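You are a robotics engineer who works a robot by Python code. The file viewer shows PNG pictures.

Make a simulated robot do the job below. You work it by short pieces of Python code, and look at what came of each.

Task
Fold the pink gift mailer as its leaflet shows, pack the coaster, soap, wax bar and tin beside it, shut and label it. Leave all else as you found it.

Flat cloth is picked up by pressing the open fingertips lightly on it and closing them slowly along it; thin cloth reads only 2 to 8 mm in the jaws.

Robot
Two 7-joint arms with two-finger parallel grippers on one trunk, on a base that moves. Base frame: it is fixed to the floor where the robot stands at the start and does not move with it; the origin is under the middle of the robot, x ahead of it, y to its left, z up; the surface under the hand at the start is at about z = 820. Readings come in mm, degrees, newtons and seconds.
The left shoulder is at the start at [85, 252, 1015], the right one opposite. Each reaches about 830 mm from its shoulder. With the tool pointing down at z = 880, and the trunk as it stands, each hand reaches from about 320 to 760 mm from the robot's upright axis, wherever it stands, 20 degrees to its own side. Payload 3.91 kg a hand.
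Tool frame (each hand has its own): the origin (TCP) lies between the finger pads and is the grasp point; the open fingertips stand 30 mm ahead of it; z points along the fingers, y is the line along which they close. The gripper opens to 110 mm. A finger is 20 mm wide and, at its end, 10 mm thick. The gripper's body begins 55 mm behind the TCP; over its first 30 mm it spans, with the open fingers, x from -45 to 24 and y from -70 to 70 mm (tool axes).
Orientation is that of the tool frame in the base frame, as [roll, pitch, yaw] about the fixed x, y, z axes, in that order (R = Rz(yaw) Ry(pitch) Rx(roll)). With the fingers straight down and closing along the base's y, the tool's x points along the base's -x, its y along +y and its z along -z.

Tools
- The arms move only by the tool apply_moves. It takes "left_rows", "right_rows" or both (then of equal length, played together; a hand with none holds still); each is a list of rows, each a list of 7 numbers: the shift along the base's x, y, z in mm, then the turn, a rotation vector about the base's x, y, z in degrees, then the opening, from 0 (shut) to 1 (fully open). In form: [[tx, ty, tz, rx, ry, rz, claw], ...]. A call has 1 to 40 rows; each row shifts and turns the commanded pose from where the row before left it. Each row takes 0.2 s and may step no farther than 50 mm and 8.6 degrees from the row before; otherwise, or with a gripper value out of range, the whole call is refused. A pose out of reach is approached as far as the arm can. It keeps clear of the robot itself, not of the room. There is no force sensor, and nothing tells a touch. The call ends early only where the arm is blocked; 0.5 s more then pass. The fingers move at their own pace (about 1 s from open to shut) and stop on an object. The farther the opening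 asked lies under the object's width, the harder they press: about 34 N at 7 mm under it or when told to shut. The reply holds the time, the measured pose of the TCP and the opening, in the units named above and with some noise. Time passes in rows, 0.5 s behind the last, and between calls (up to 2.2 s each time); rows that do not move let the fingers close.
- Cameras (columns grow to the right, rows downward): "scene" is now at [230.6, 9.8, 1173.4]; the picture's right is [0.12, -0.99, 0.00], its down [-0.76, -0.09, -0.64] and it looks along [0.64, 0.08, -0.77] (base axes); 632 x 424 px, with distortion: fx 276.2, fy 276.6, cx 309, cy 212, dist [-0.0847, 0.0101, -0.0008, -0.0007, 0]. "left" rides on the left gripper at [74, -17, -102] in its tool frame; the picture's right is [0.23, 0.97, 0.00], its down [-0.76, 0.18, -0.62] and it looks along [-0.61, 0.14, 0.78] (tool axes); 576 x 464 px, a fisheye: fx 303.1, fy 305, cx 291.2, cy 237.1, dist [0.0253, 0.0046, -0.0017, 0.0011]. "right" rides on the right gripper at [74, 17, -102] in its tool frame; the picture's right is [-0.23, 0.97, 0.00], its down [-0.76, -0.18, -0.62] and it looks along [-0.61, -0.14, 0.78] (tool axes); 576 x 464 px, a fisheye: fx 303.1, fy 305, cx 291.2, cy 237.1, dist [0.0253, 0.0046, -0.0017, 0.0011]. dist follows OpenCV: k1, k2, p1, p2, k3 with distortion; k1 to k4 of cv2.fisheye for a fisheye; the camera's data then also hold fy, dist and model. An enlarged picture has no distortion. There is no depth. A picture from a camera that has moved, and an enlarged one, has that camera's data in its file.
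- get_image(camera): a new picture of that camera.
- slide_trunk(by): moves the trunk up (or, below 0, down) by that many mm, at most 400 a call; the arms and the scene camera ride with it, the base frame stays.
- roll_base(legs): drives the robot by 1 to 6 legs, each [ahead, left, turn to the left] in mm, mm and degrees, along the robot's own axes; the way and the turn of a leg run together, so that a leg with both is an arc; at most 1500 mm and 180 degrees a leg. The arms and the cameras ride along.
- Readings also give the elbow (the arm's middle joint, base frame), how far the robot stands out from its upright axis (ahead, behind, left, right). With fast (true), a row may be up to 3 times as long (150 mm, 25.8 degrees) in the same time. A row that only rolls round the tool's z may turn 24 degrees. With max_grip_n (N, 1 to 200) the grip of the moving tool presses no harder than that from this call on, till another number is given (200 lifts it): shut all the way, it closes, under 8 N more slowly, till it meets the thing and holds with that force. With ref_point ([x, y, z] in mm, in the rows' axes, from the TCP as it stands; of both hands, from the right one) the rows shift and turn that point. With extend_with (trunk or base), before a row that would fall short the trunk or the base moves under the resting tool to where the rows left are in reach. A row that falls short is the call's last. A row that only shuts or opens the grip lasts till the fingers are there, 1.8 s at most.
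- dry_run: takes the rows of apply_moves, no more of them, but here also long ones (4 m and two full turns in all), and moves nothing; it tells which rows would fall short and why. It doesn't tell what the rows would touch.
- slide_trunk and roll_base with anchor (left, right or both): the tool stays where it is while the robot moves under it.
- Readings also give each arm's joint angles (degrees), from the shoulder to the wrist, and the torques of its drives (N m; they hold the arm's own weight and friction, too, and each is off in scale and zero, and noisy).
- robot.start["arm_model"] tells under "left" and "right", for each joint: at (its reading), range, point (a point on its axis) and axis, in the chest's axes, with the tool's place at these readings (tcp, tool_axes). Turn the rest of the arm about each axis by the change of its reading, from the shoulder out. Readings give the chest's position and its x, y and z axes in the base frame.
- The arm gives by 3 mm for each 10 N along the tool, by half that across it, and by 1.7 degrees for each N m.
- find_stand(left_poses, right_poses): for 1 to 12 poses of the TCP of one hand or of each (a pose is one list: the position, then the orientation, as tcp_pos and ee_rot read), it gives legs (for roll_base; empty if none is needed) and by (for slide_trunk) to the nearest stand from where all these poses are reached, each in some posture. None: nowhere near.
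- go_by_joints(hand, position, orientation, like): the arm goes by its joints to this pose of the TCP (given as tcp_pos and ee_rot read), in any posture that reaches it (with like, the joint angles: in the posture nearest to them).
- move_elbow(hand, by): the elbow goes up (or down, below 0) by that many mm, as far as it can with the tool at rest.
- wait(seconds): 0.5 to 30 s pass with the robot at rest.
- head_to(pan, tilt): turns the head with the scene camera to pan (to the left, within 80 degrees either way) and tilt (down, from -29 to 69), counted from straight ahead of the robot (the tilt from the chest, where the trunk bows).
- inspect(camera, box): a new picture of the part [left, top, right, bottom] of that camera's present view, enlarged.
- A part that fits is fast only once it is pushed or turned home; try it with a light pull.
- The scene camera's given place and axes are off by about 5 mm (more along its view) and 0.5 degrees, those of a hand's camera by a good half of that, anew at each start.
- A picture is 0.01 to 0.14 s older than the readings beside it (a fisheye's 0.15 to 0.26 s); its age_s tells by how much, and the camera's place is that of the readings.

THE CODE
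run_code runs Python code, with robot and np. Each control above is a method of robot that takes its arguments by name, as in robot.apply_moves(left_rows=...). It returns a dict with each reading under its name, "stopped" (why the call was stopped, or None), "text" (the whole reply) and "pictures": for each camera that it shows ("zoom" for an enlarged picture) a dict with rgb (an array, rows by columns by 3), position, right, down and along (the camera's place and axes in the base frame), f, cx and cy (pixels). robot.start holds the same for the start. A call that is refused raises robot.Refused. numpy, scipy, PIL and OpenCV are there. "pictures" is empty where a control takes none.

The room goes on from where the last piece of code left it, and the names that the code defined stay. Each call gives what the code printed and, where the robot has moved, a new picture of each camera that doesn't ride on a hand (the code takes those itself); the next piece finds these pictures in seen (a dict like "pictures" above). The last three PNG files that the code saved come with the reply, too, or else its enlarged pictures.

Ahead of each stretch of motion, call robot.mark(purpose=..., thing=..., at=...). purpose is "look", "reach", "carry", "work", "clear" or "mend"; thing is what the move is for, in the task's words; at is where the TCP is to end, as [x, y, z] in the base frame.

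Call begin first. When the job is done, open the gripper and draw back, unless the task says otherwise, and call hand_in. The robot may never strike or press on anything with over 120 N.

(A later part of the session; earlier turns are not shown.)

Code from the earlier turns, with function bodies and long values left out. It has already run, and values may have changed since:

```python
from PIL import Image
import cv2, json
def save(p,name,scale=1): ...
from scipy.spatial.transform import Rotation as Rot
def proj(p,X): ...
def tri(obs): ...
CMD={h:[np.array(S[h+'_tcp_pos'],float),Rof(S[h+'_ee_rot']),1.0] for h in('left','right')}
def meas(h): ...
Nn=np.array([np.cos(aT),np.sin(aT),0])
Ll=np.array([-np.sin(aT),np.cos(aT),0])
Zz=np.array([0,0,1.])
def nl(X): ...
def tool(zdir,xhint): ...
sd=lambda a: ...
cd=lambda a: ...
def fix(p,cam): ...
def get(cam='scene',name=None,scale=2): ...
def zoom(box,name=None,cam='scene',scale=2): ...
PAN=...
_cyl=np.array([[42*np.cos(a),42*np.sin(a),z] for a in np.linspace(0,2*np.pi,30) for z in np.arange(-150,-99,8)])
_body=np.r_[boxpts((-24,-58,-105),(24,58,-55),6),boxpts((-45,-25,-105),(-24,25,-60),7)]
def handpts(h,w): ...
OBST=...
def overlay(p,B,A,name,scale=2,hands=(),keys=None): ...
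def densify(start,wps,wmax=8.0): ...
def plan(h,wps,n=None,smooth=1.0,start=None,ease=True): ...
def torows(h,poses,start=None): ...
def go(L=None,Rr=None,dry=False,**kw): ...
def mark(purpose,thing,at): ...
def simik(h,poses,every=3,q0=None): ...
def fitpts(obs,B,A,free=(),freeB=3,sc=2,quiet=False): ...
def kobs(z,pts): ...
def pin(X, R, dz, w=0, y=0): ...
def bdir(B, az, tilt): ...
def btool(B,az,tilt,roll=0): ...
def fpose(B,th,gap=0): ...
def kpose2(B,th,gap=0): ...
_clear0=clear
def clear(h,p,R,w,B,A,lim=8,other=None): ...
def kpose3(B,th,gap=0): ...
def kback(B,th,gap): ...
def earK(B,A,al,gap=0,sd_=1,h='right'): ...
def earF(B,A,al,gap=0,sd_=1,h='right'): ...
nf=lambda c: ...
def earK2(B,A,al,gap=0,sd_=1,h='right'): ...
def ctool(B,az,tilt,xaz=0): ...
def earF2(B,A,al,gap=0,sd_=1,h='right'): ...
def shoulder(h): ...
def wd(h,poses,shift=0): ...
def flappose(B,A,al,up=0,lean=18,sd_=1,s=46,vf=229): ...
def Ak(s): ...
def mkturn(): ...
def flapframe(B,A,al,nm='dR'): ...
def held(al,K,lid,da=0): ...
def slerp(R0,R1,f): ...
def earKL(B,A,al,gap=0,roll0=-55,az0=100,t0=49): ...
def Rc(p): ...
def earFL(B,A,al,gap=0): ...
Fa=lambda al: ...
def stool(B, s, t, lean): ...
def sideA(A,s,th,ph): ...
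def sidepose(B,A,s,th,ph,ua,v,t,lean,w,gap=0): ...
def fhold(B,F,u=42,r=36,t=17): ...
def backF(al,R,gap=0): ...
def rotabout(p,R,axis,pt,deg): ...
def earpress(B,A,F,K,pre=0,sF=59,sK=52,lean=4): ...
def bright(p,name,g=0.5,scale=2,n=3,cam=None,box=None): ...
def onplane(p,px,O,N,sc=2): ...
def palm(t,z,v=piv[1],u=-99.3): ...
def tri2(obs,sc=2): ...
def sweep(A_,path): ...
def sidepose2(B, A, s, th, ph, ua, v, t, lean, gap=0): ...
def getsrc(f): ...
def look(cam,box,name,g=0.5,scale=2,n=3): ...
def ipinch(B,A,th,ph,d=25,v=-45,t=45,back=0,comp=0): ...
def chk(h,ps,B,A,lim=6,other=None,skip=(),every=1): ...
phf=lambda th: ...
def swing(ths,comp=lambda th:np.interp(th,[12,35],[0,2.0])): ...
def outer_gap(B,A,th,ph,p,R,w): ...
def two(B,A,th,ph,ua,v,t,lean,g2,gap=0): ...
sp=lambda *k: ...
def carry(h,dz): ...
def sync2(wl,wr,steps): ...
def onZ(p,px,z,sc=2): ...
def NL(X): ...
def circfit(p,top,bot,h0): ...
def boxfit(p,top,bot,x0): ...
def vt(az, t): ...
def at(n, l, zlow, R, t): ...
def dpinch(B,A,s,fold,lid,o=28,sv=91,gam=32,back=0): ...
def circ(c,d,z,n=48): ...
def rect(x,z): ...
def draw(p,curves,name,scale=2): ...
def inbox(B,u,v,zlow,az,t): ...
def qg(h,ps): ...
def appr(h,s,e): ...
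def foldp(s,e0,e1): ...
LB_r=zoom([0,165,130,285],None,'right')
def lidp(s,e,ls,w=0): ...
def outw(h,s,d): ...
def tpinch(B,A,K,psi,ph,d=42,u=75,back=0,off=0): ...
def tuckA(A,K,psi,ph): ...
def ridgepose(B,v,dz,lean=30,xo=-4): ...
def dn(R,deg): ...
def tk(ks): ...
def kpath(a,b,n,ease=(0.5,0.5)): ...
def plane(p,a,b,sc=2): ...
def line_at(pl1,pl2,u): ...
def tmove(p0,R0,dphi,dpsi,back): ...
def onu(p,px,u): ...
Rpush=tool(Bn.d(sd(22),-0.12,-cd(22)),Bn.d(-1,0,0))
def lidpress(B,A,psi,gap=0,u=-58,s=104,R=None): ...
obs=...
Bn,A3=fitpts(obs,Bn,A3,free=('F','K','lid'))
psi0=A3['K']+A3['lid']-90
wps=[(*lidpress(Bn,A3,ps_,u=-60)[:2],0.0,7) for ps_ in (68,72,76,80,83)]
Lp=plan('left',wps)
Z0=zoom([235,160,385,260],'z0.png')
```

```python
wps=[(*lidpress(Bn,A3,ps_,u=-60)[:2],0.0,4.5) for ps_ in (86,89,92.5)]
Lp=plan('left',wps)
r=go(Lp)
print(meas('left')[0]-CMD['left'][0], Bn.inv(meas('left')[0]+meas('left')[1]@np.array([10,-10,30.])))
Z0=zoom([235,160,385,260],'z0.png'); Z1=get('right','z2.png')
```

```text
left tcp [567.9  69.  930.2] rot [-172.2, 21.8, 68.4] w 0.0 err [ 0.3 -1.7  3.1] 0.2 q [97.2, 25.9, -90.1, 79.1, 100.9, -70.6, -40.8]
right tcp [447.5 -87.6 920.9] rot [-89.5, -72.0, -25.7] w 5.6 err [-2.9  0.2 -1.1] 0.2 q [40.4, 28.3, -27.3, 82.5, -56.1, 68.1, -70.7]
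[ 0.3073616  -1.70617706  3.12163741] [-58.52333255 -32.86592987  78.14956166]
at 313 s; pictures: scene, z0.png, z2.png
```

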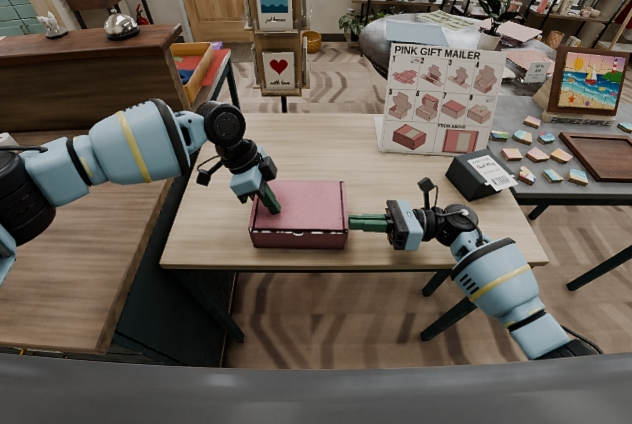

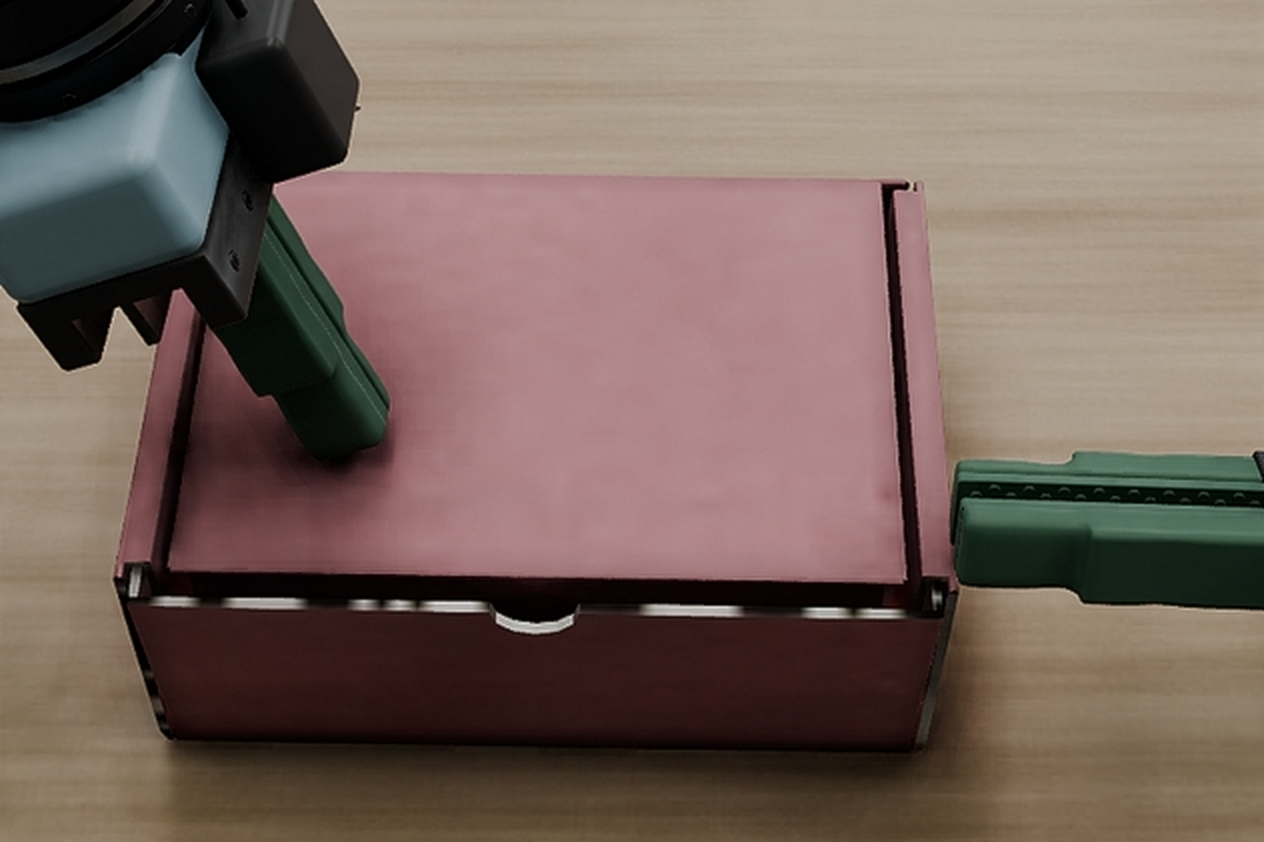

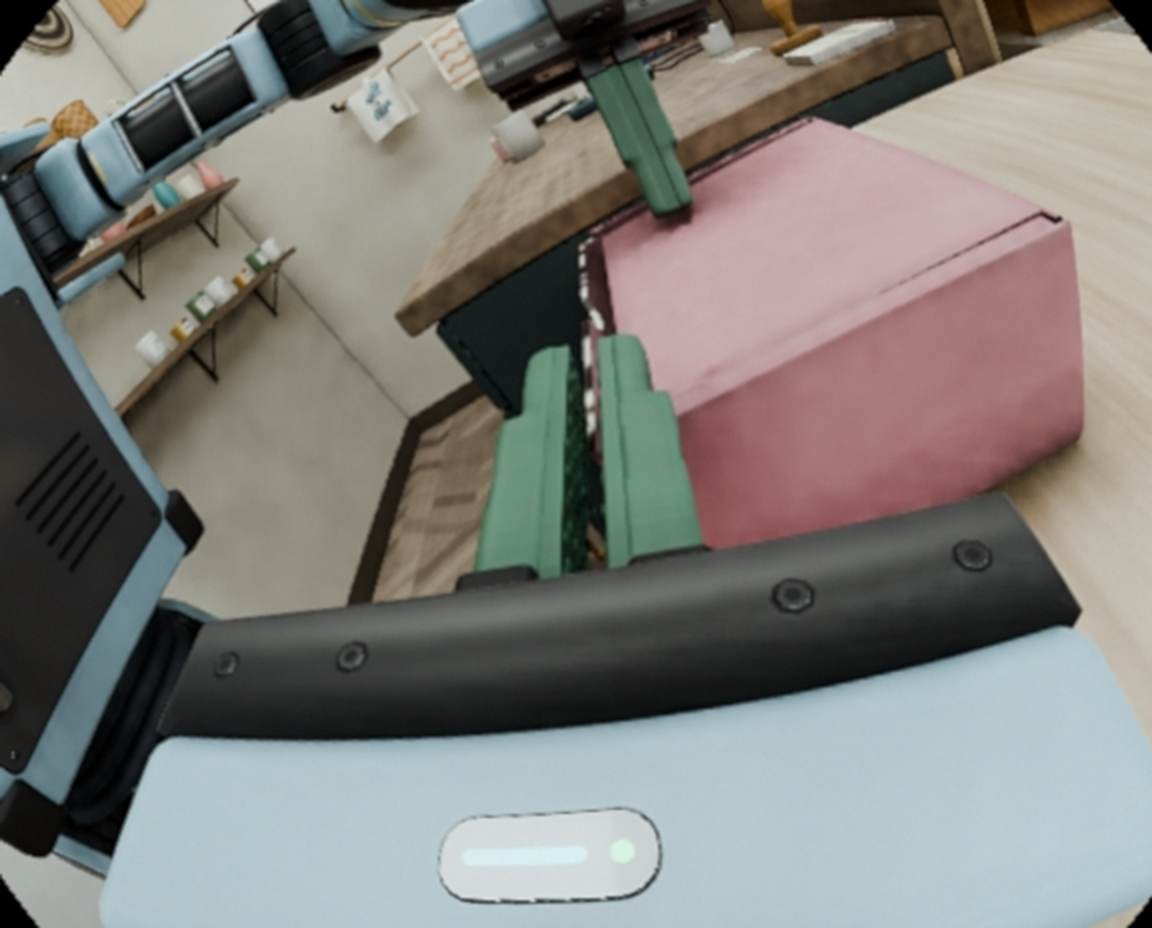

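```python
obs=kobs(Z0,[('base',(-104.5,-70.5,-1.5),(167,740)),('base',(104.5,-70.5,-1.5),(923,753)),('F',(-101,-148,-0.9),(128,601)),('F',(101,-148,-0.9),(940,616)),
('lid',(-93,283.5,-0.9),(168,570)),('lid',(93,283.5,-0.9),(905,582)),('lid',(93,148.5,-0.9),(883,182)),('K',(101,148,-0.9),(908,182)),('oR',(183,70.5,-0.9),(921,184)),('oR',(183,-70.5,-0.9),(954,588)),('oL',(-183,-70.5,-0.9),(115,579))])
Bn,A4=fitpts(obs,Bn,dict(A3,lid=91,tuck=86),free=('F','K','lid'))
wps=[(*lidpress(Bn,A3,88,u=-60)[:2],0.0,4.5),(lidpress(Bn,A3,88,u=-60)[0]+np.array([0,0,22.]),Rpush,0.0,9)]
Lp=plan('left',wps)
mark('clear','lid of the mailer',Lp[-1][0])
r=go(Lp)
Z0=zoom([235,160,385,260],'z0.png'); Z1=get('right','z2.png')
```

```text
Box(514.1,222.8,1.34,822.0) pitch 0.0 roll 0.0 {'K': 89.0, 'lid': 93.3, 'F': 84.2, 'eFL': 89.1, 'eFR': 89.1, 'eKR': 89.1, 'eKL': 89.1, 'dR': 89.0, 'dL': 88.5, 'oL': 90.0, 'rL': 83.0, 'iL': 97.0, 'oR': 90.0, 'rR': 90.0, 'iR': 90.0, 'tuck': 86.0} res [0.7 0.6 0.6 1.  0.1 0.5 0.4 0.6 1.5 0.9 1.6]
left tcp [567.6  69.  954.4] rot [-172.1, 21.6, 68.4] w 0.0 err [ 0.2 -1.8 -2.8] 0.2 q [99.2, 26.3, -88.7, 80.4, 101.7, -73.2, -39.3]
right tcp [448.  -87.6 920.7] rot [-89.5, -72.0, -25.7] w 5.6 err [-2.4  0.2 -1.3] 0.2 q [40.4, 28.3, -27.3, 82.5, -56.1, 68.1, -70.7]
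at 315 s; pictures: scene, z0.png, z2.png
```

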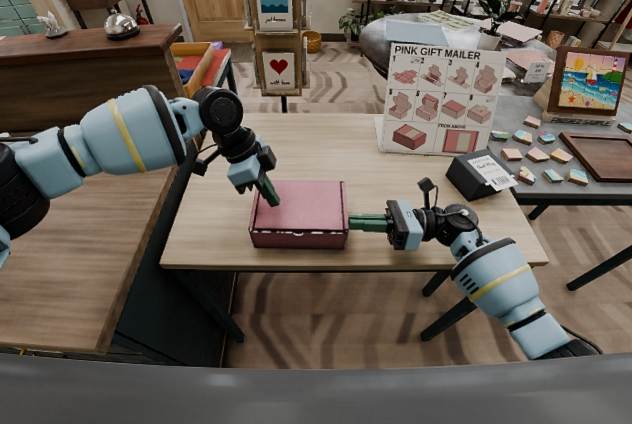

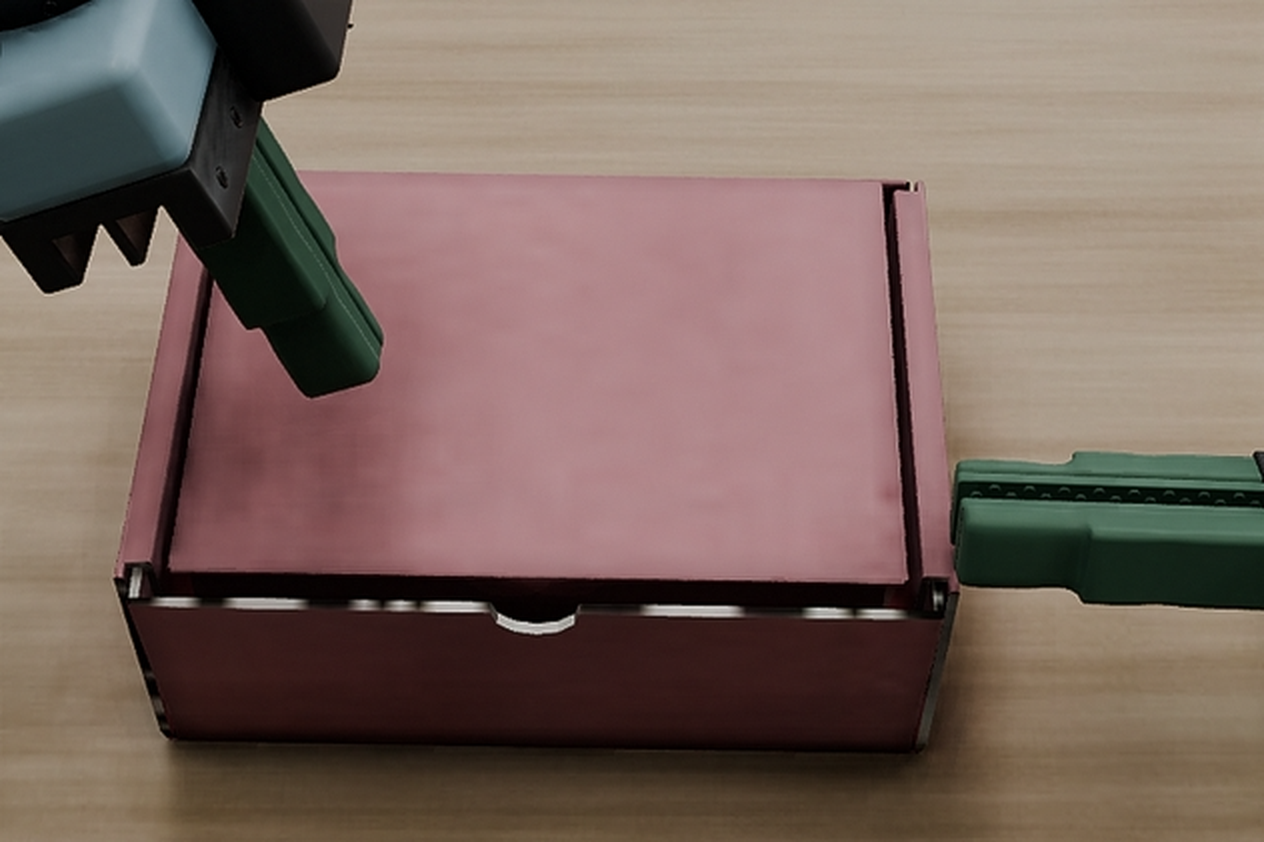

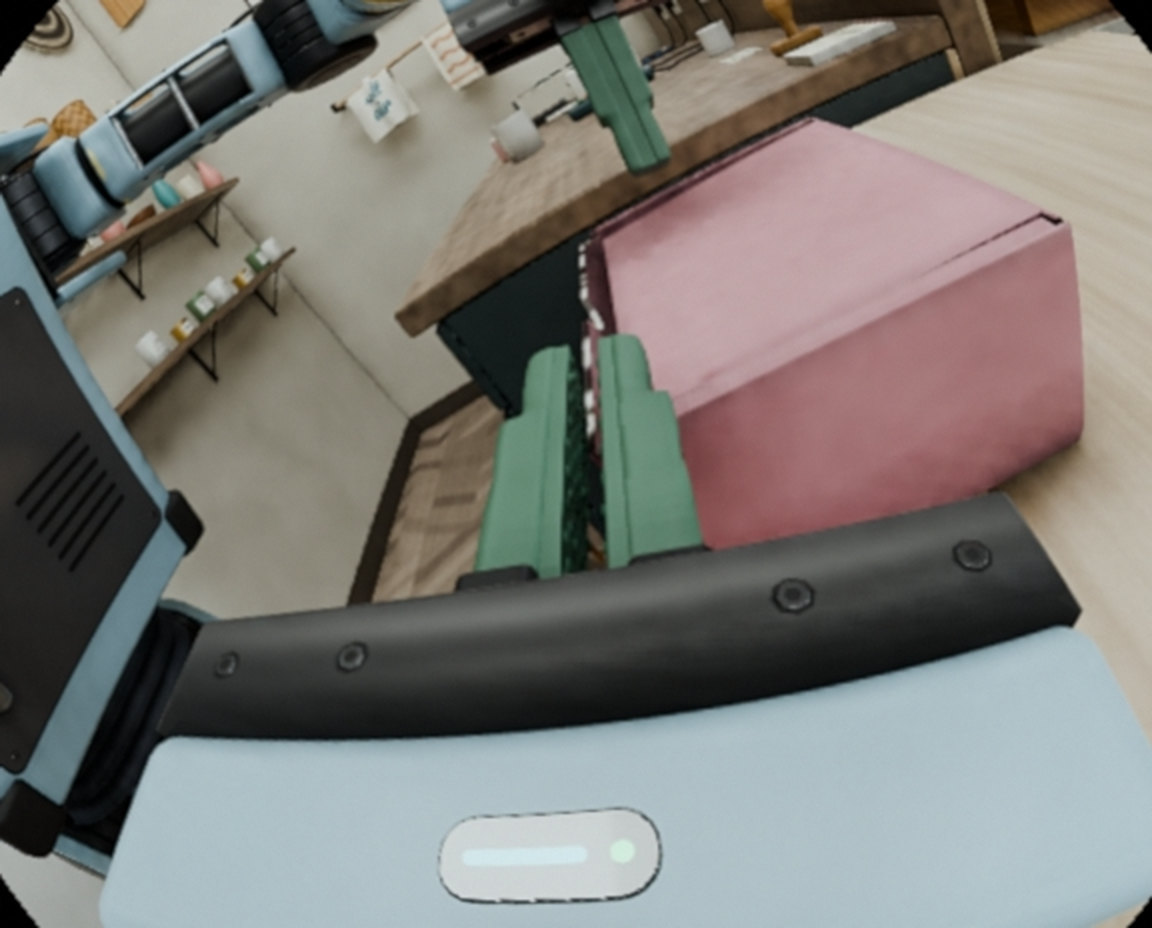

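```python
Zl=zoom([385,75,500,160],'z0.png'); Zd=zoom([435,140,530,205],'z1.png')
Zf=fix(look('scene',[425,118,490,160],'z2.png',g=0.9),'scene')
```

```text
at 315 s; pictures: z0.png, z1.png, z2.png
```

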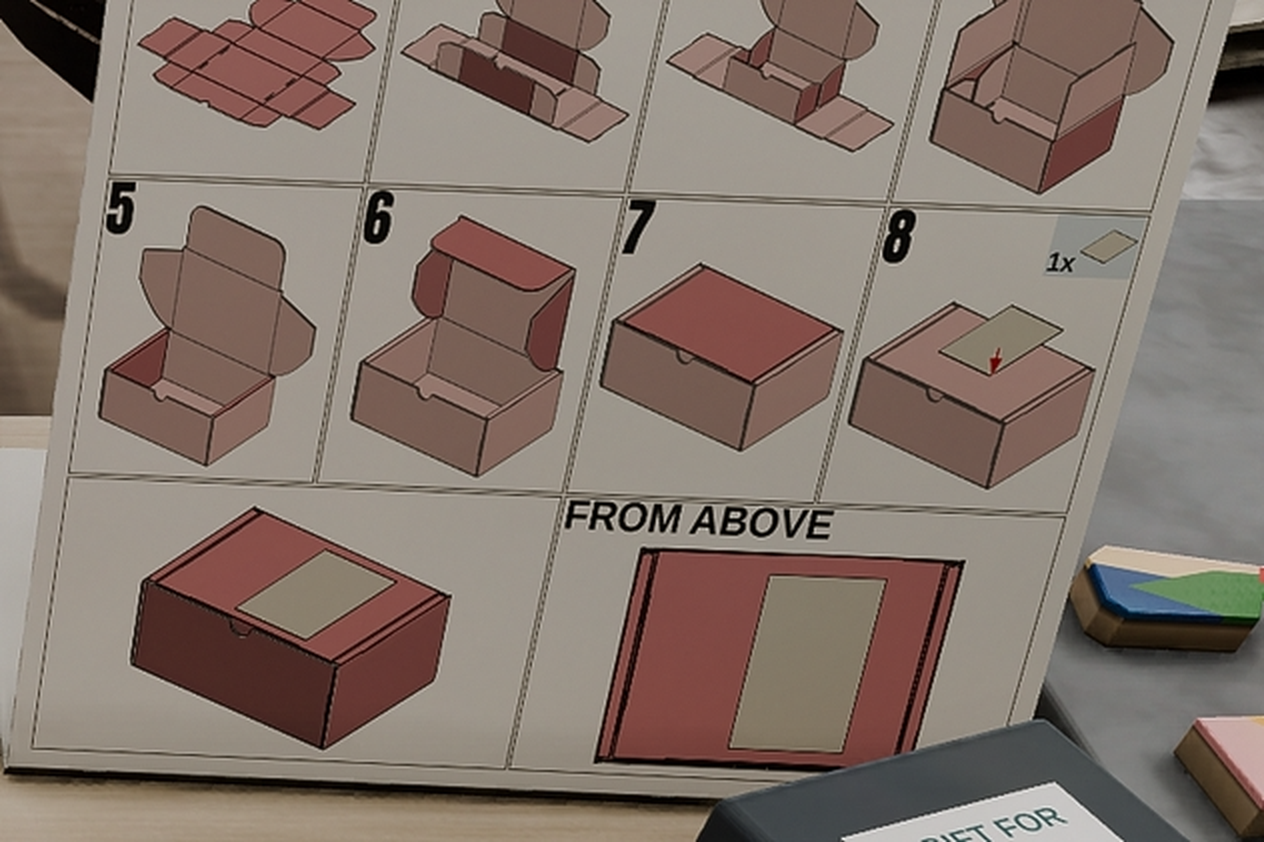

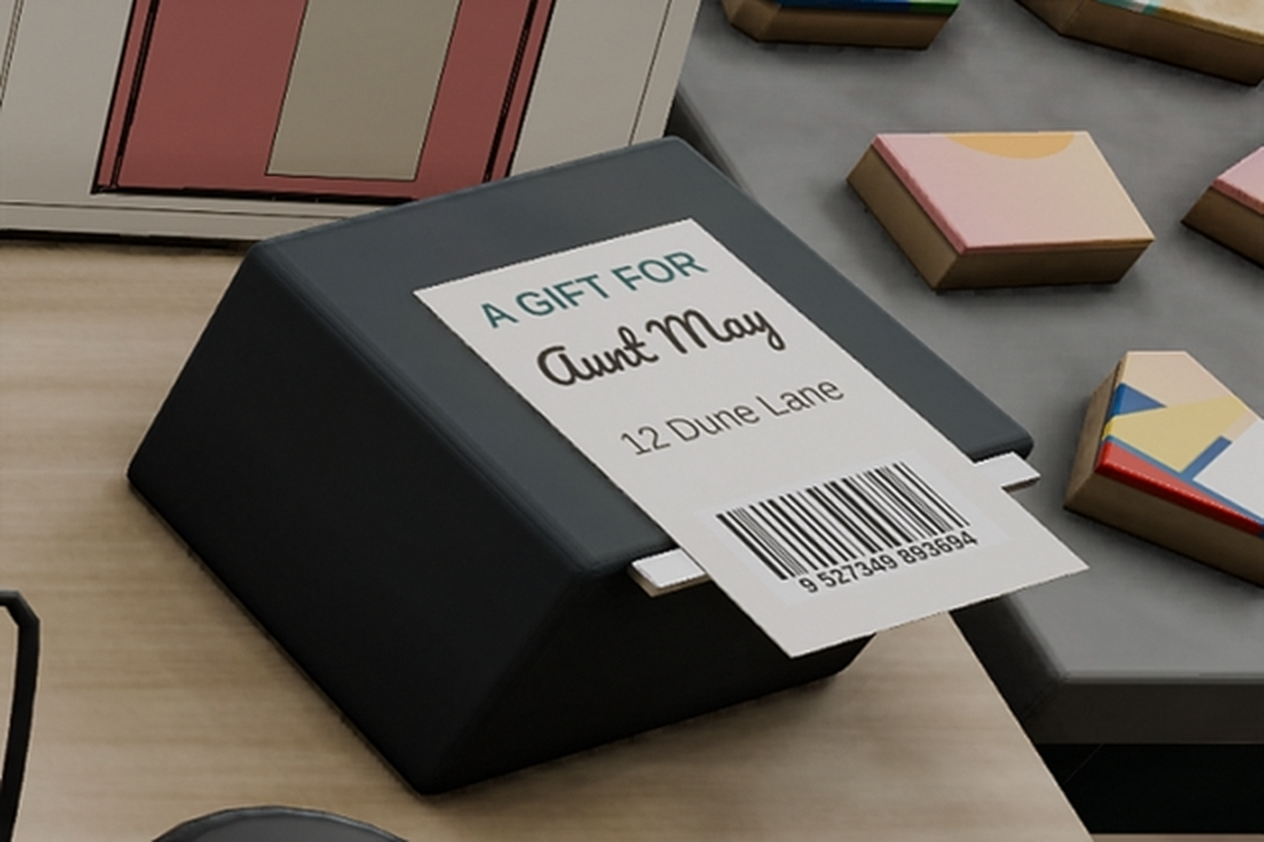

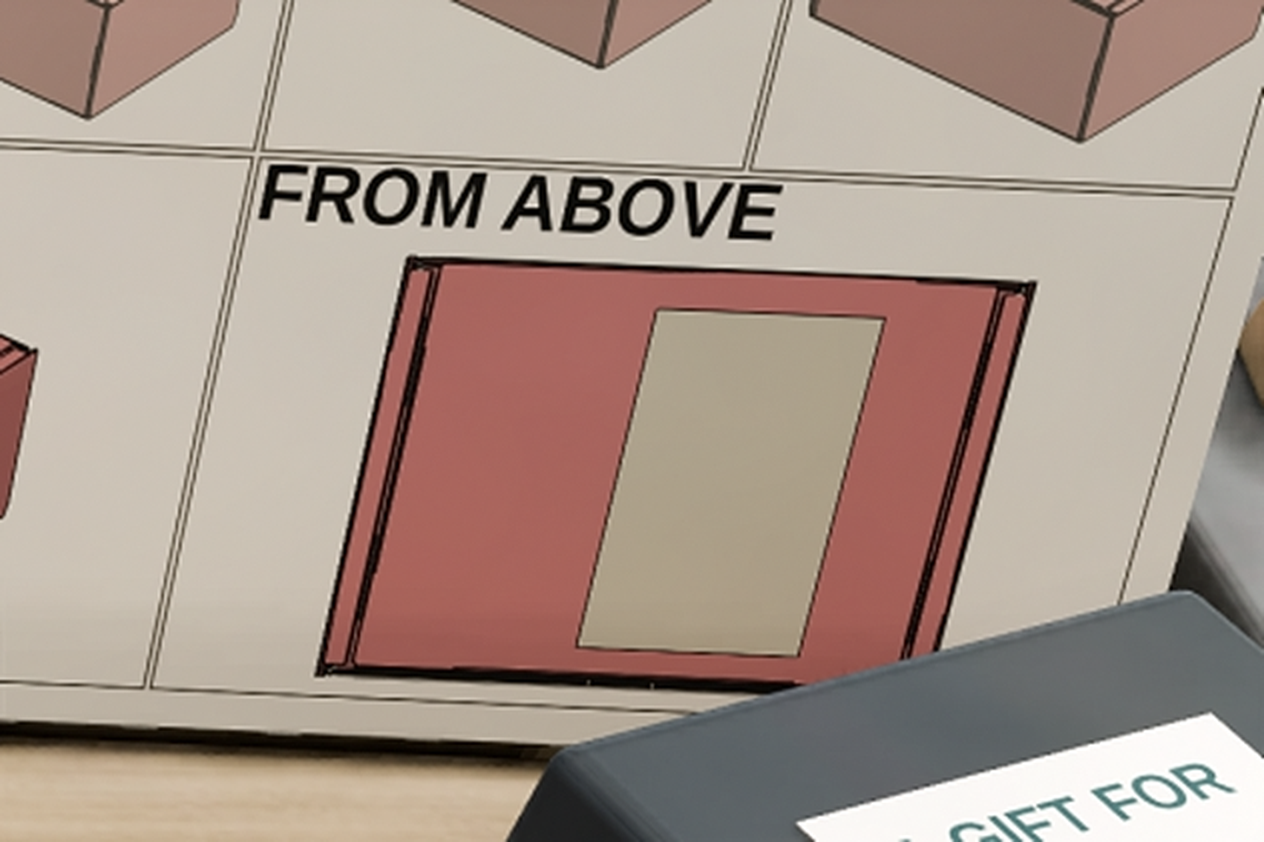

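```python
src=np.float32([[409,257],[1036,282],[927,698],[317,676]]); dst=np.float32([[-104.8,70.8],[104.8,70.8],[104.8,-70.8],[-104.8,-70.8]])
Hm=cv2.getPerspectiveTransform(src,dst)
lc=cv2.perspectiveTransform(np.float32([[[657,308],[885,319],[800,657],[578,647],[440,266],[356,665]]]),Hm)[0]; print(lc.round(1), lc[:4].mean(0))
lab_px=[(414,292),(692,218),(1089,568),(791,657)]
for z in (885,890,893,896,900):
    P=np.array([onZ(Zd,p,z) for p in lab_px]).reshape(-1,3); print(z,nl(P).round(0).tolist(),[round(float(np.linalg.norm(P[i]-P[(i+1)%4])),1) for i in range(4)])
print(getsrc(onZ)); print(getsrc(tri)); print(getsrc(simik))
print([k for k in ('LB_r','IT_s','ZL','ZL2') if k in globals()])
save(LB_r,'z0.png')
```

```text
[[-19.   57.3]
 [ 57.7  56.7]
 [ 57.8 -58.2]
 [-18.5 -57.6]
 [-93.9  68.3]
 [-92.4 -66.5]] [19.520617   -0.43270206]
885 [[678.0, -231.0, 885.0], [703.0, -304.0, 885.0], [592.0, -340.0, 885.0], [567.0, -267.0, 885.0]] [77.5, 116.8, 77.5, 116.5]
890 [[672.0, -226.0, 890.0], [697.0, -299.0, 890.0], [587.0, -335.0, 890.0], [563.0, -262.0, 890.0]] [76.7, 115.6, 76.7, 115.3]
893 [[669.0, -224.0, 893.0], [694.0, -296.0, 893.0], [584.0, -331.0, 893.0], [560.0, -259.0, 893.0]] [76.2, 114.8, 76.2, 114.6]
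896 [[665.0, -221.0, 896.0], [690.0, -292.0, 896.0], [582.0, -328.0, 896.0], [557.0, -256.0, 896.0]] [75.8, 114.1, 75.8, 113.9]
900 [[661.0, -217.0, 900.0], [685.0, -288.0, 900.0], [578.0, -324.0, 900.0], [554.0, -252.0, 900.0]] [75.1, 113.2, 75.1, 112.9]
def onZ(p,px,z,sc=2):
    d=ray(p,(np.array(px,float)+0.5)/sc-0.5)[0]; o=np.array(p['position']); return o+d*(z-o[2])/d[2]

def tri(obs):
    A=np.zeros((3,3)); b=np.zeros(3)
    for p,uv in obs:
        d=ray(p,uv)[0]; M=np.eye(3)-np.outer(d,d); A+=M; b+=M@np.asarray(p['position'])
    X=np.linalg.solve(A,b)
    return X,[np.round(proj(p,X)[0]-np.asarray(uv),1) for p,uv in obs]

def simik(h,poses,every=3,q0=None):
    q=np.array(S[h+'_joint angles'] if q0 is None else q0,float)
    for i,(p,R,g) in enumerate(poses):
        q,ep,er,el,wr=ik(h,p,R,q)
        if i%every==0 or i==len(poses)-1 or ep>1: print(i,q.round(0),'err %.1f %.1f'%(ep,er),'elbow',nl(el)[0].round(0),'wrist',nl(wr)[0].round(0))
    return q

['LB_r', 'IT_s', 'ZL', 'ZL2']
at 315 s; pictures: z0.png
```

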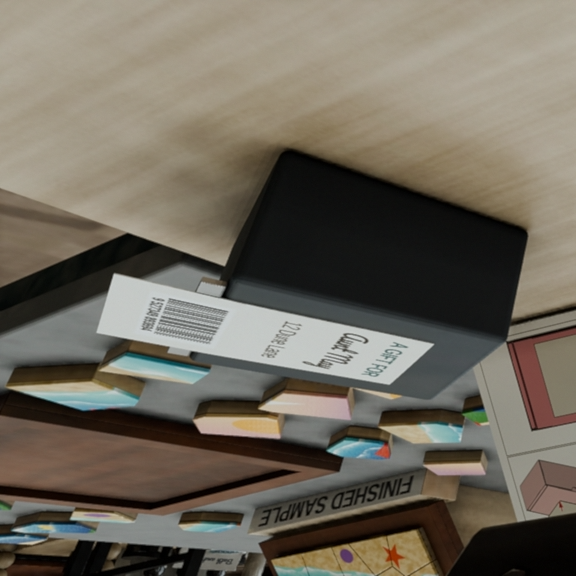

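```python
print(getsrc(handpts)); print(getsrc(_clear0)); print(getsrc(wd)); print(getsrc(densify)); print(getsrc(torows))
for j in robot.start['arm_model']['right']['joints'] if 'joints' in robot.start['arm_model']['right'] else []: print(j['range'])
print(robot.start['arm_model']['right'].keys())
# triangulate label corners with the earlier right-hand picture
rpx=[(433,343),(389,386),(97,333),(114,274)]
for a,b in zip(lab_px,rpx):
    for order in (0,):
        X,e=tri([(Zd,(np.array(a)+0.5)/2-0.5),(LB_r,(np.array(b)+0.5)/ (576/LB_r['rgb'].shape[1])-0.5)]); print(NL(X).round(1),e)
print(LB_r['rgb'].shape)
```

```text
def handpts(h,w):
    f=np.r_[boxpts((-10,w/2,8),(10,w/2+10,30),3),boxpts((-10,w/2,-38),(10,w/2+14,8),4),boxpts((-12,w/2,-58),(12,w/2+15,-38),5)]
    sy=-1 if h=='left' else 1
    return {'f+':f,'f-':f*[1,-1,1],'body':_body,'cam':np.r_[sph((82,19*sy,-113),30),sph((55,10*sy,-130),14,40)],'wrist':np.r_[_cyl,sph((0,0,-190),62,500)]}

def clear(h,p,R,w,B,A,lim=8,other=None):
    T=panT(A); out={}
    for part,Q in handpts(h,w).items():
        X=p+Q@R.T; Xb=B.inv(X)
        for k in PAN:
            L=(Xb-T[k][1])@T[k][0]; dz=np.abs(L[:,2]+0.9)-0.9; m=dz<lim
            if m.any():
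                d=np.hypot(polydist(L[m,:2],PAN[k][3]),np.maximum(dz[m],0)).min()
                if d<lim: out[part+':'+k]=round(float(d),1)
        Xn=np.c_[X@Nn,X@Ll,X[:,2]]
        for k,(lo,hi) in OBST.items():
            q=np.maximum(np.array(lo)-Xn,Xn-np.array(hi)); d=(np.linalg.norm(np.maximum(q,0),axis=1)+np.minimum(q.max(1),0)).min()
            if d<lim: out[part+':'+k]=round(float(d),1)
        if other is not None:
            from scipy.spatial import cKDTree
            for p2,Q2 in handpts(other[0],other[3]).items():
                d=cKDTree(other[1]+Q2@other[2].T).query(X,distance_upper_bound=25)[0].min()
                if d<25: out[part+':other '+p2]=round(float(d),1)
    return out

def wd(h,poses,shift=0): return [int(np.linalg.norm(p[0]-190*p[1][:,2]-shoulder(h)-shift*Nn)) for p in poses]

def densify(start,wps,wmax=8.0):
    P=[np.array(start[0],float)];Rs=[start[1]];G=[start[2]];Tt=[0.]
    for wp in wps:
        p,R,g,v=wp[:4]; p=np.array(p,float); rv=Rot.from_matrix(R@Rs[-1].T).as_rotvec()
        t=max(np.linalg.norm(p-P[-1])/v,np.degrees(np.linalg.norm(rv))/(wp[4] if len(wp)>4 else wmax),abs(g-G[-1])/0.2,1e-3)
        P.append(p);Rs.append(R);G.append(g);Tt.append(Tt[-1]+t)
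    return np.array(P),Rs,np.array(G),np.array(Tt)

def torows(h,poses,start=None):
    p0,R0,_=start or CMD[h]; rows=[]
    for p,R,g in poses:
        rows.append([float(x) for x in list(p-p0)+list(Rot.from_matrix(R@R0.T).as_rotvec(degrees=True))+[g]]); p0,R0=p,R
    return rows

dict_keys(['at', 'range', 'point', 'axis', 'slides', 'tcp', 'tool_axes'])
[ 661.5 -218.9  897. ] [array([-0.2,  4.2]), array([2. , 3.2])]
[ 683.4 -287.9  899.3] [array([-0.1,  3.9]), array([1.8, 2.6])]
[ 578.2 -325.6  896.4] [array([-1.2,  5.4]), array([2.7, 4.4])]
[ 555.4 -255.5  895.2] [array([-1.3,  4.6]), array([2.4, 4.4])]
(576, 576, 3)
at 315 s; pictures: none, as the robot has not moved
```

```python
print(_body.min(0),_body.max(0),_cyl.min(0),_cyl.max(0)); print(robot.start['arm_model']['right']['range']); print(OBST)
LP=np.array([onZ(Zd,p,894.5) for p in lab_px]).reshape(-1,3)
Lfront=(LP[2]+LP[3])/2; Lback=(LP[0]+LP[1])/2; Ld=(Lback-Lfront)/np.linalg.norm(Lback-Lfront); print(NL(Lfront),NL(Lback),np.degrees(np.arctan2(Ld@Ll,Ld@Nn)))
def htool(d,pitch=0,up=1):
    d=np.array(d,float); d[2]=0; d/=np.linalg.norm(d); z=cd(pitch)*d-sd(pitch)*Zz
    return tool(z,up*np.cross(Zz,d))
Bv=Bn.R[:,1]
for up in (1,-1):
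    Rg=htool(Ld,2,up); pg=Lfront+Ld*14-30*Rg[:,2]
    Rl=htool(Bv,8,up); pl=Bn.p((19.5,-57.5+14,90))-30*Rl[:,2]
    p0=CMD['right'][0]
    ps=plan('right',[(p0+np.array([0,0,20])-60*Ll,CMD['right'][1],0.05,30),(pg-60*Ld+15*Zz,Rg,0.3,40),(pg,Rg,0.3,20),(pg+40*Zz,Rg,0,20),(pl+40*Zz,Rl,0,40),(pl,Rl,0,20)])
    print('up',up,len(ps),wd('right',ps[::4])); simik('right',ps,every=4)
```

```text
[ -45.  -58. -105.] [ 24.  58. -55.] [ -41.7537942   -41.93840338 -150.        ] [  42.           41.93840338 -102.        ]
[[-66.0, 170.0], [-23.0, 147.0], [-147.0, 147.0], [2.0, 144.0], [-164.0, 164.0], [-115.0, 115.0], [-172.0, 172.0]]
{'table': ((402, -372, 795), (999, 542, 820.3)), 'apron': ((425, -350, 745), (980, 520, 795)), 'cab': ((205, 566, 0), (950, 1500, 882)), 'leaflet': ((770, -350, 820), (980, -20, 1130))}
[ 570.78597052 -293.69983479  894.5       ] [ 679.46803607 -258.13770275  894.5       ] 18.118744065626238
up 1 40 [521, 509, 491, 490, 520, 565, 515, 413, 372, 410]
0 [ 41.  30. -28.  82. -55.  68. -71.] err 0.0 0.0 elbow [ 146. -190.  943.] wrist [ 442. -105.  925.]
4 [ 39.  42. -24.  86. -53.  67. -79.] err 0.0 0.0 elbow [ 124. -252.  978.] wrist [ 427. -196.  963.]
8 [ 30.  51. -15.  91. -60.  56. -98.] err 0.0 0.0 elbow [  80. -292. 1002.] wrist [ 387. -262.  988.]
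12 [  19.   50.    0.   91.  -67.   45. -121.] err 0.0 0.0 elbow [  38. -292.  993.] wrist [ 346. -312.  980.]
16 [  19.   35.   18.   83.  -73.   45. -155.] err 0.0 0.0 elbow [  36. -238.  941.] wrist [ 321. -357.  940.]
19 [  33.   20.   37.   72.  -90.   58. -172.] err 1.2 0.7 elbow [ 109. -166.  915.] wrist [ 343. -367.  913.]
20 [  35.   20.   34.   69.  -90.   56. -172.] err 2.6 1.5 elbow [ 119. -168.  920.] wrist [ 360. -360.  912.]
21 [  36.   20.   32.   68.  -90.   55. -172.] err 2.4 1.3 elbow [ 126. -169.  923.] wrist [ 371. -356.  916.]
24 [  29.   20.   26.   84.  -94.   46. -160.] err 0.0 0.0 elbow [  93. -161.  908.] wrist [ 363. -307.  946.]
28 [  17.    7.   11.  111. -133.   31. -126.] err 0.0 0.0 elbow [ 30. -86. 877.] wrist [ 324. -135.  958.]
32 [  10.  -23.    2.  120. -164.   30. -127.] err 1.1 0.8 elbow [ -8.  92. 899.] wrist [287.  33. 968.]
33 [   7.  -23.   -3.  119. -164.   25. -128.] err 7.0 5.0 elbow [-24.  94. 901.] wrist [278.  61. 959.]
34 [   4.  -23.   -8.  117. -164.   19. -129.] err 12.7 9.1 elbow [-36.  97. 904.] wrist [269.  90. 949.]
35 [   3.  -23.  -13.  114. -164.   13. -130.] err 18.3 13.1 elbow [-47.  99. 907.] wrist [260. 119. 938.]
36 [   1.  -23.  -16.  111. -164.    8. -131.] err 22.1 15.7 elbow [-53. 101. 909.] wrist [252. 144. 927.]
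37 [   1.  -23.  -17.  108. -164.    4. -132.] err 22.2 15.8 elbow [-54. 101. 909.] wrist [250. 155. 914.]
38 [   1.  -23.  -17.  106. -164.    2. -132.] err 20.7 14.9 elbow [-54. 101. 909.] wrist [249. 158. 902.]
39 [   1.  -23.  -16.  105. -164.    1. -132.] err 20.1 14.5 elbow [-54. 101. 909.] wrist [249. 159. 897.]
up -1 37 [521, 527, 535, 538, 556, 543, 434, 375, 395, 436]
0 [ 41.  30. -28.  82. -55.  68. -71.] err 0.0 0.0 elbow [ 146. -190.  943.] wrist [ 442. -105.  925.]
4 [ 36.  39. -21.  81. -41.  68. -68.] err 0.0 0.0 elbow [ 113. -238.  961.] wrist [ 417. -205.  918.]
8 [ 25.  44. -12.  78. -26.  58. -57.] err 0.0 0.0 elbow [  66. -263.  967.] wrist [ 364. -285.  892.]
12 [ 18.  49.  -6.  77. -15.  42. -41.] err 0.0 0.0 elbow [  36. -287.  986.] wrist [ 327. -343.  898.]
16 [ 24.  53. -12.  71. -12.  29. -27.] err 0.0 0.0 elbow [  58. -298. 1004.] wrist [ 344. -368.  910.]
20 [ 29.  54. -16.  75. -13.  22. -23.] err 0.0 0.0 elbow [  74. -301. 1012.] wrist [ 371. -342.  940.]
24 [ 19.  46. -15. 106. -18. -11. -28.] err 0.0 0.0 elbow [  40. -271.  970.] wrist [ 334. -178.  955.]
28 [ 21.  27. -27. 119. -30. -38. -37.] err 0.0 0.0 elbow [  46. -176.  905.] wrist [296.  -6. 967.]
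32 [ 24.   5. -44. 115. -53. -56. -37.] err 0.0 0.0 elbow [ 60. -45. 877.] wrist [261. 165. 979.]
36 [ 28.   4. -54. 105. -61. -62. -24.] err 0.0 0.0 elbow [ 79. -38. 880.] wrist [252. 210. 942.]
at 315 s; pictures: none, as the robot has not moved
```

```python
sc=get('scene')
for z in (760,800,820): print(z, NL(onZ(sc,(2*535,2*195),z)).round(0), NL(onZ(sc,(2*600,2*194),z)).round(0))
Rg=htool(Ld,2,-1); pg=Lfront+Ld*15-30*Rg[:,2]
p0,R0,g0=CMD['right']
pre=pg-55*Ld+3*Zz
Rp=qg('right',plan('right',[(p0+np.array([0,0,8])-35*Ll,R0,g0,30),(pre-25*Ld+15*Zz+30*Ll,slerp(R0,Rg,0.9),0.3,40,8.2),(pre,Rg,0.3,25)],smooth=1.5))
print(len(Rp)); chk('right',Rp,Bn,A4,lim=25,other=('left',*meas('left'),0))
go(None,Rp,dry=True)
```

```text
760 [ 666. -514.  760.] [ 673. -767.  760.]
800 [ 631. -467.  800.] [ 637. -703.  800.]
820 [ 613. -444.  820.] [ 619. -672.  820.]
17
0 tip [107. -61. 101.] w 6 {'f+:F': 20.4, 'f+:lid': 19.1, 'f+:eFR': 12.4, 'f+:dR': 19.1, 'f+:oR': 9.2, 'f+:rR': 8.7, 'f+:iR': 12.5, 'f-:F': 17.9, 'f-:lid': 23.1, 'f-:eFR': 17.3, 'f-:oR': 13.8, 'f-:rR': 13.2, 'f-:iR': 16.2}
1 tip [122. -60. 104.] w 6 {'f+:eFR': 23.9, 'f+:oR': 21.0, 'f+:rR': 21.3, 'f-:oR': 23.8, 'f-:rR': 23.9}
2 tip [146. -57. 106.] w 6 {}
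3 tip [176. -53. 108.] w 6 {}
4 tip [208. -46. 108.] w 11 {'wrist:table': 23.1}
5 tip [240. -40. 108.] w 11 {'wrist:table': 15.5}
6 tip [272. -34. 107.] w 16 {'wrist:table': 12.9}
7 tip [304. -28. 106.] w 16 {'body:table': 24.6, 'wrist:table': 14.3}
8 tip [337. -22. 104.] w 21 {'body:table': 21.1, 'wrist:table': 19.7}
9 tip [370. -16. 103.] w 21 {'body:table': 19.3}
10 tip [402. -10. 101.] w 26 {'body:table': 19.2}
11 tip [436.  -5.  98.] w 26 {'body:table': 21.9}
12 tip [468.   1.  95.] w 33 {}
13 tip [496.  10.  90.] w 33 {}
14 tip [515.  20.  83.] w 33 {}
15 tip [525.  27.  78.] w 33 {'body:table': 23.3}
16 tip [528.  31.  76.] w 33 {'body:table': 22.2}
17 rows: every row is in reach
at 315 s; pictures: scene
```

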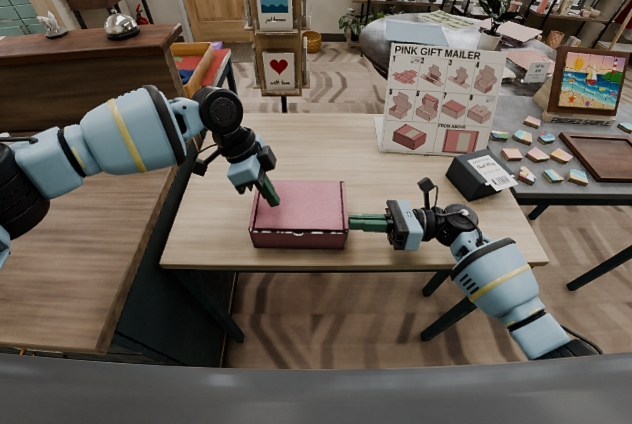

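```python
Rm=slerp(R0,Rg,0.5); zm=Rm[:,2]; pit=np.degrees(np.arcsin(-zm[2])); print('mid pitch',pit)
ax=np.cross(Zz,zm); ax/=np.linalg.norm(ax); Rm=Rot.from_rotvec(ax*np.radians(4-pit)).as_matrix()@Rm
pA=p0+np.array([0,0,8])-35*Ll; pB=pre-22*Ld+12*Zz+25*Ll
Rp=qg('right',plan('right',[(pA,R0,g0,30),((pA+pB)/2+8*Zz,Rm,0.18,45,8.2),(pB,slerp(Rm,Rg,0.88),0.3,45,8.2),(pre,Rg,0.3,25)],smooth=1.5))
print(len(Rp)); chk('right',Rp,Bn,A4,lim=22,other=('left',*meas('left'),0))
t=go(None,Rp,dry=True)
if 'every row' in t:
    mark('reach','label',pg)
    r=go(None,Rp)
    Zr=get('right','z2.png'); Zd2=zoom([435,140,545,215],'z1.png')
```

```text
mid pitch -10.648383212595094
17
0 tip [107. -61. 101.] w 6 {'f+:F': 20.6, 'f+:lid': 19.5, 'f+:eFR': 12.6, 'f+:dR': 19.5, 'f+:oR': 9.5, 'f+:rR': 9.0, 'f+:iR': 12.9, 'f-:F': 18.1, 'f-:eFR': 17.5, 'f-:oR': 14.0, 'f-:rR': 13.4, 'f-:iR': 16.5}
1 tip [123. -60. 104.] w 6 {}
2 tip [147. -57. 107.] w 6 {}
3 tip [176. -52. 108.] w 6 {}
4 tip [205. -45. 108.] w 11 {}
5 tip [233. -39. 107.] w 11 {}
6 tip [263. -33. 107.] w 16 {}
7 tip [292. -27. 105.] w 16 {}
8 tip [323. -21. 104.] w 20 {}
9 tip [356. -16. 102.] w 20 {}
10 tip [390. -10.  99.] w 25 {}
11 tip [425.  -4.  96.] w 25 {}
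12 tip [460.   2.  93.] w 30 {}
13 tip [491.  10.  88.] w 33 {}
14 tip [513.  19.  82.] w 33 {}
15 tip [525.  27.  78.] w 33 {}
16 tip [528.  31.  76.] w 33 {}
17 rows: every row is in reach
left tcp [567.5  69.1 954.5] rot [-172.1, 21.6, 68.4] w 0.0 err [ 0.1 -1.7 -2.7] 0.2 q [99.3, 26.3, -88.7, 80.3, 101.7, -73.2, -39.3]
right tcp [ 340.9 -488.7  898.2] rot [-92.1, 0.1, -94.9] w 32.7 err [-1.7 -2.5 -0.3] 0.3 q [18.7, 48.6, -0.9, 72.6, -24.5, 32.0, -19.2]
at 319 s; pictures: scene, z2.png, z1.png
```

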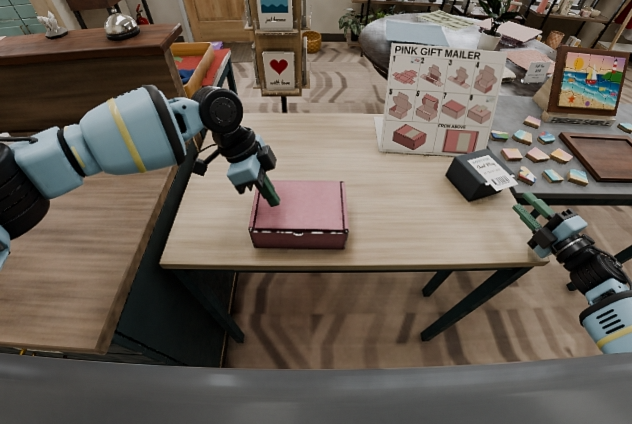

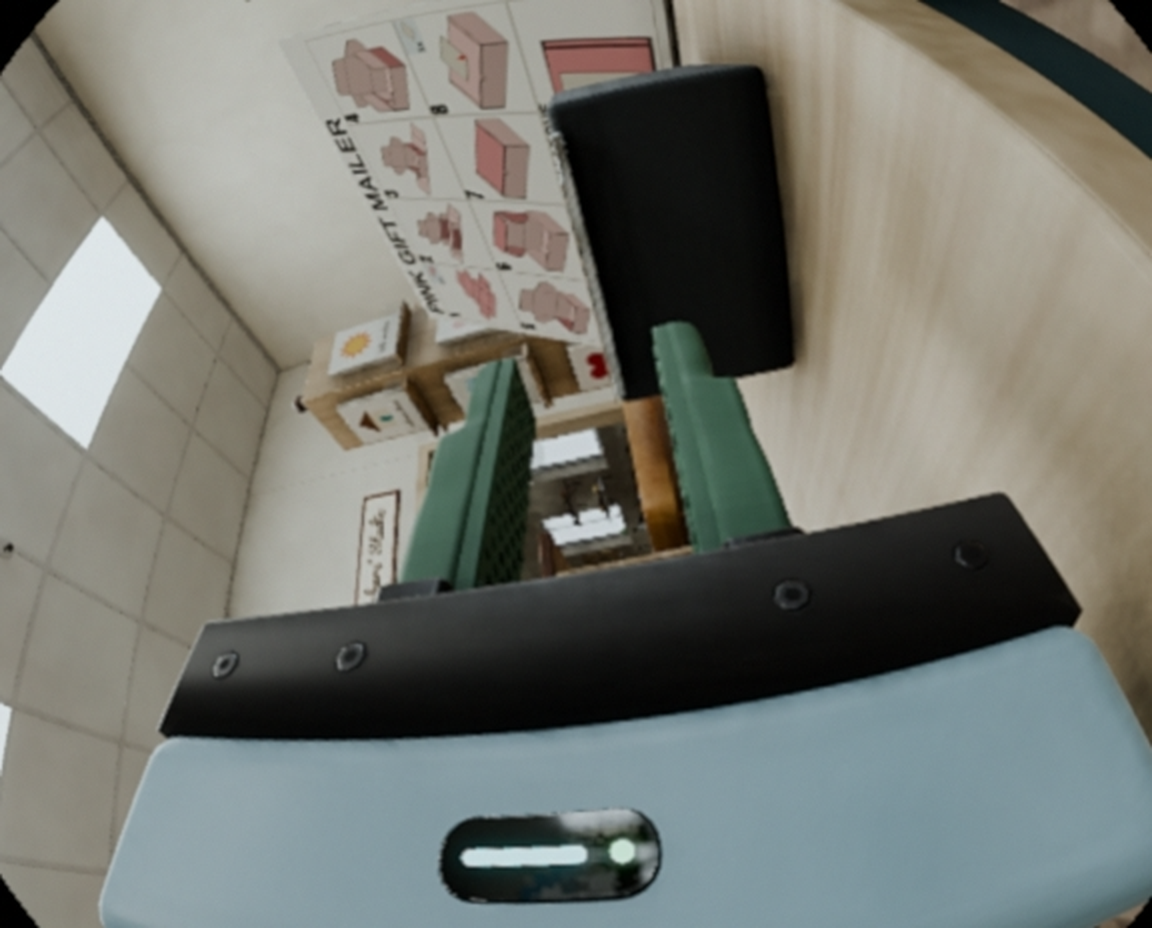

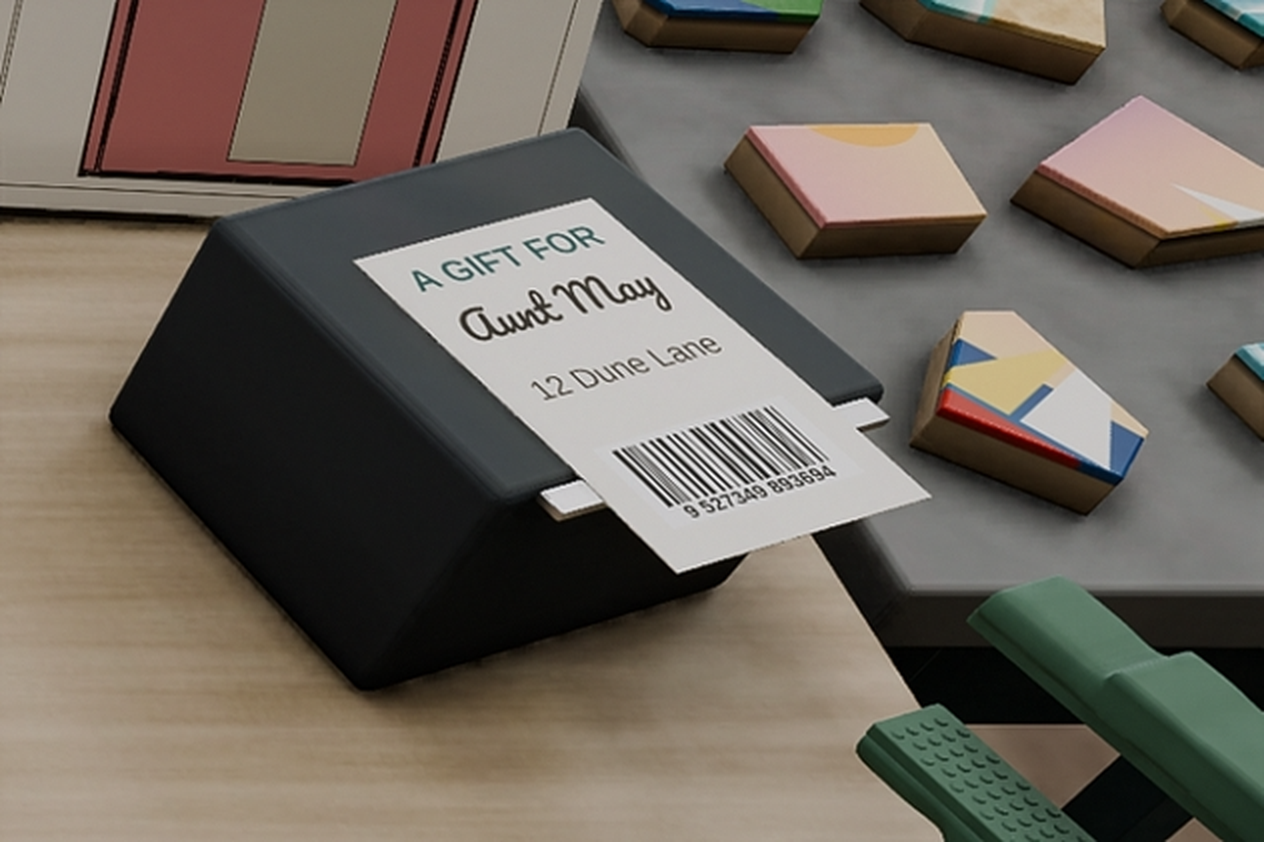

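```python
Zr1=fix(look('right',[230,30,370,220],'z0.png',g=0.6),'right')
LPs=np.array([onZ(Zd2,p,894.5) for p in [(354,261),(592,198),(932,496),(678,573)]]).reshape(-1,3); print(nl(LPs))
im=np.array(Image.open('z0.png'))
for z,col in ((890,(255,0,0)),(895,(0,255,0)),(900,(0,128,255))):
    P=np.array([onZ(Zd2,p,z) for p in [(354,261),(592,198),(932,496),(678,573)]]).reshape(-1,3)
    for q in (proj(Zr1,P)+0.5)*2-0.5: cv2.circle(im,tuple(np.round(q).astype(int).tolist()),3,col,-1)
Image.fromarray(im).save('z1.png')
print(Zr1['position'])
```

```text
[[ 667.  -222.1  894.5]
 [ 691.6 -293.9  894.5]
 [ 583.3 -329.9  894.5]
 [ 558.5 -258.   894.5]]
[ 233.22489606 -553.04461299  883.72689234]
at 319 s; pictures: z0.png, z1.png
```

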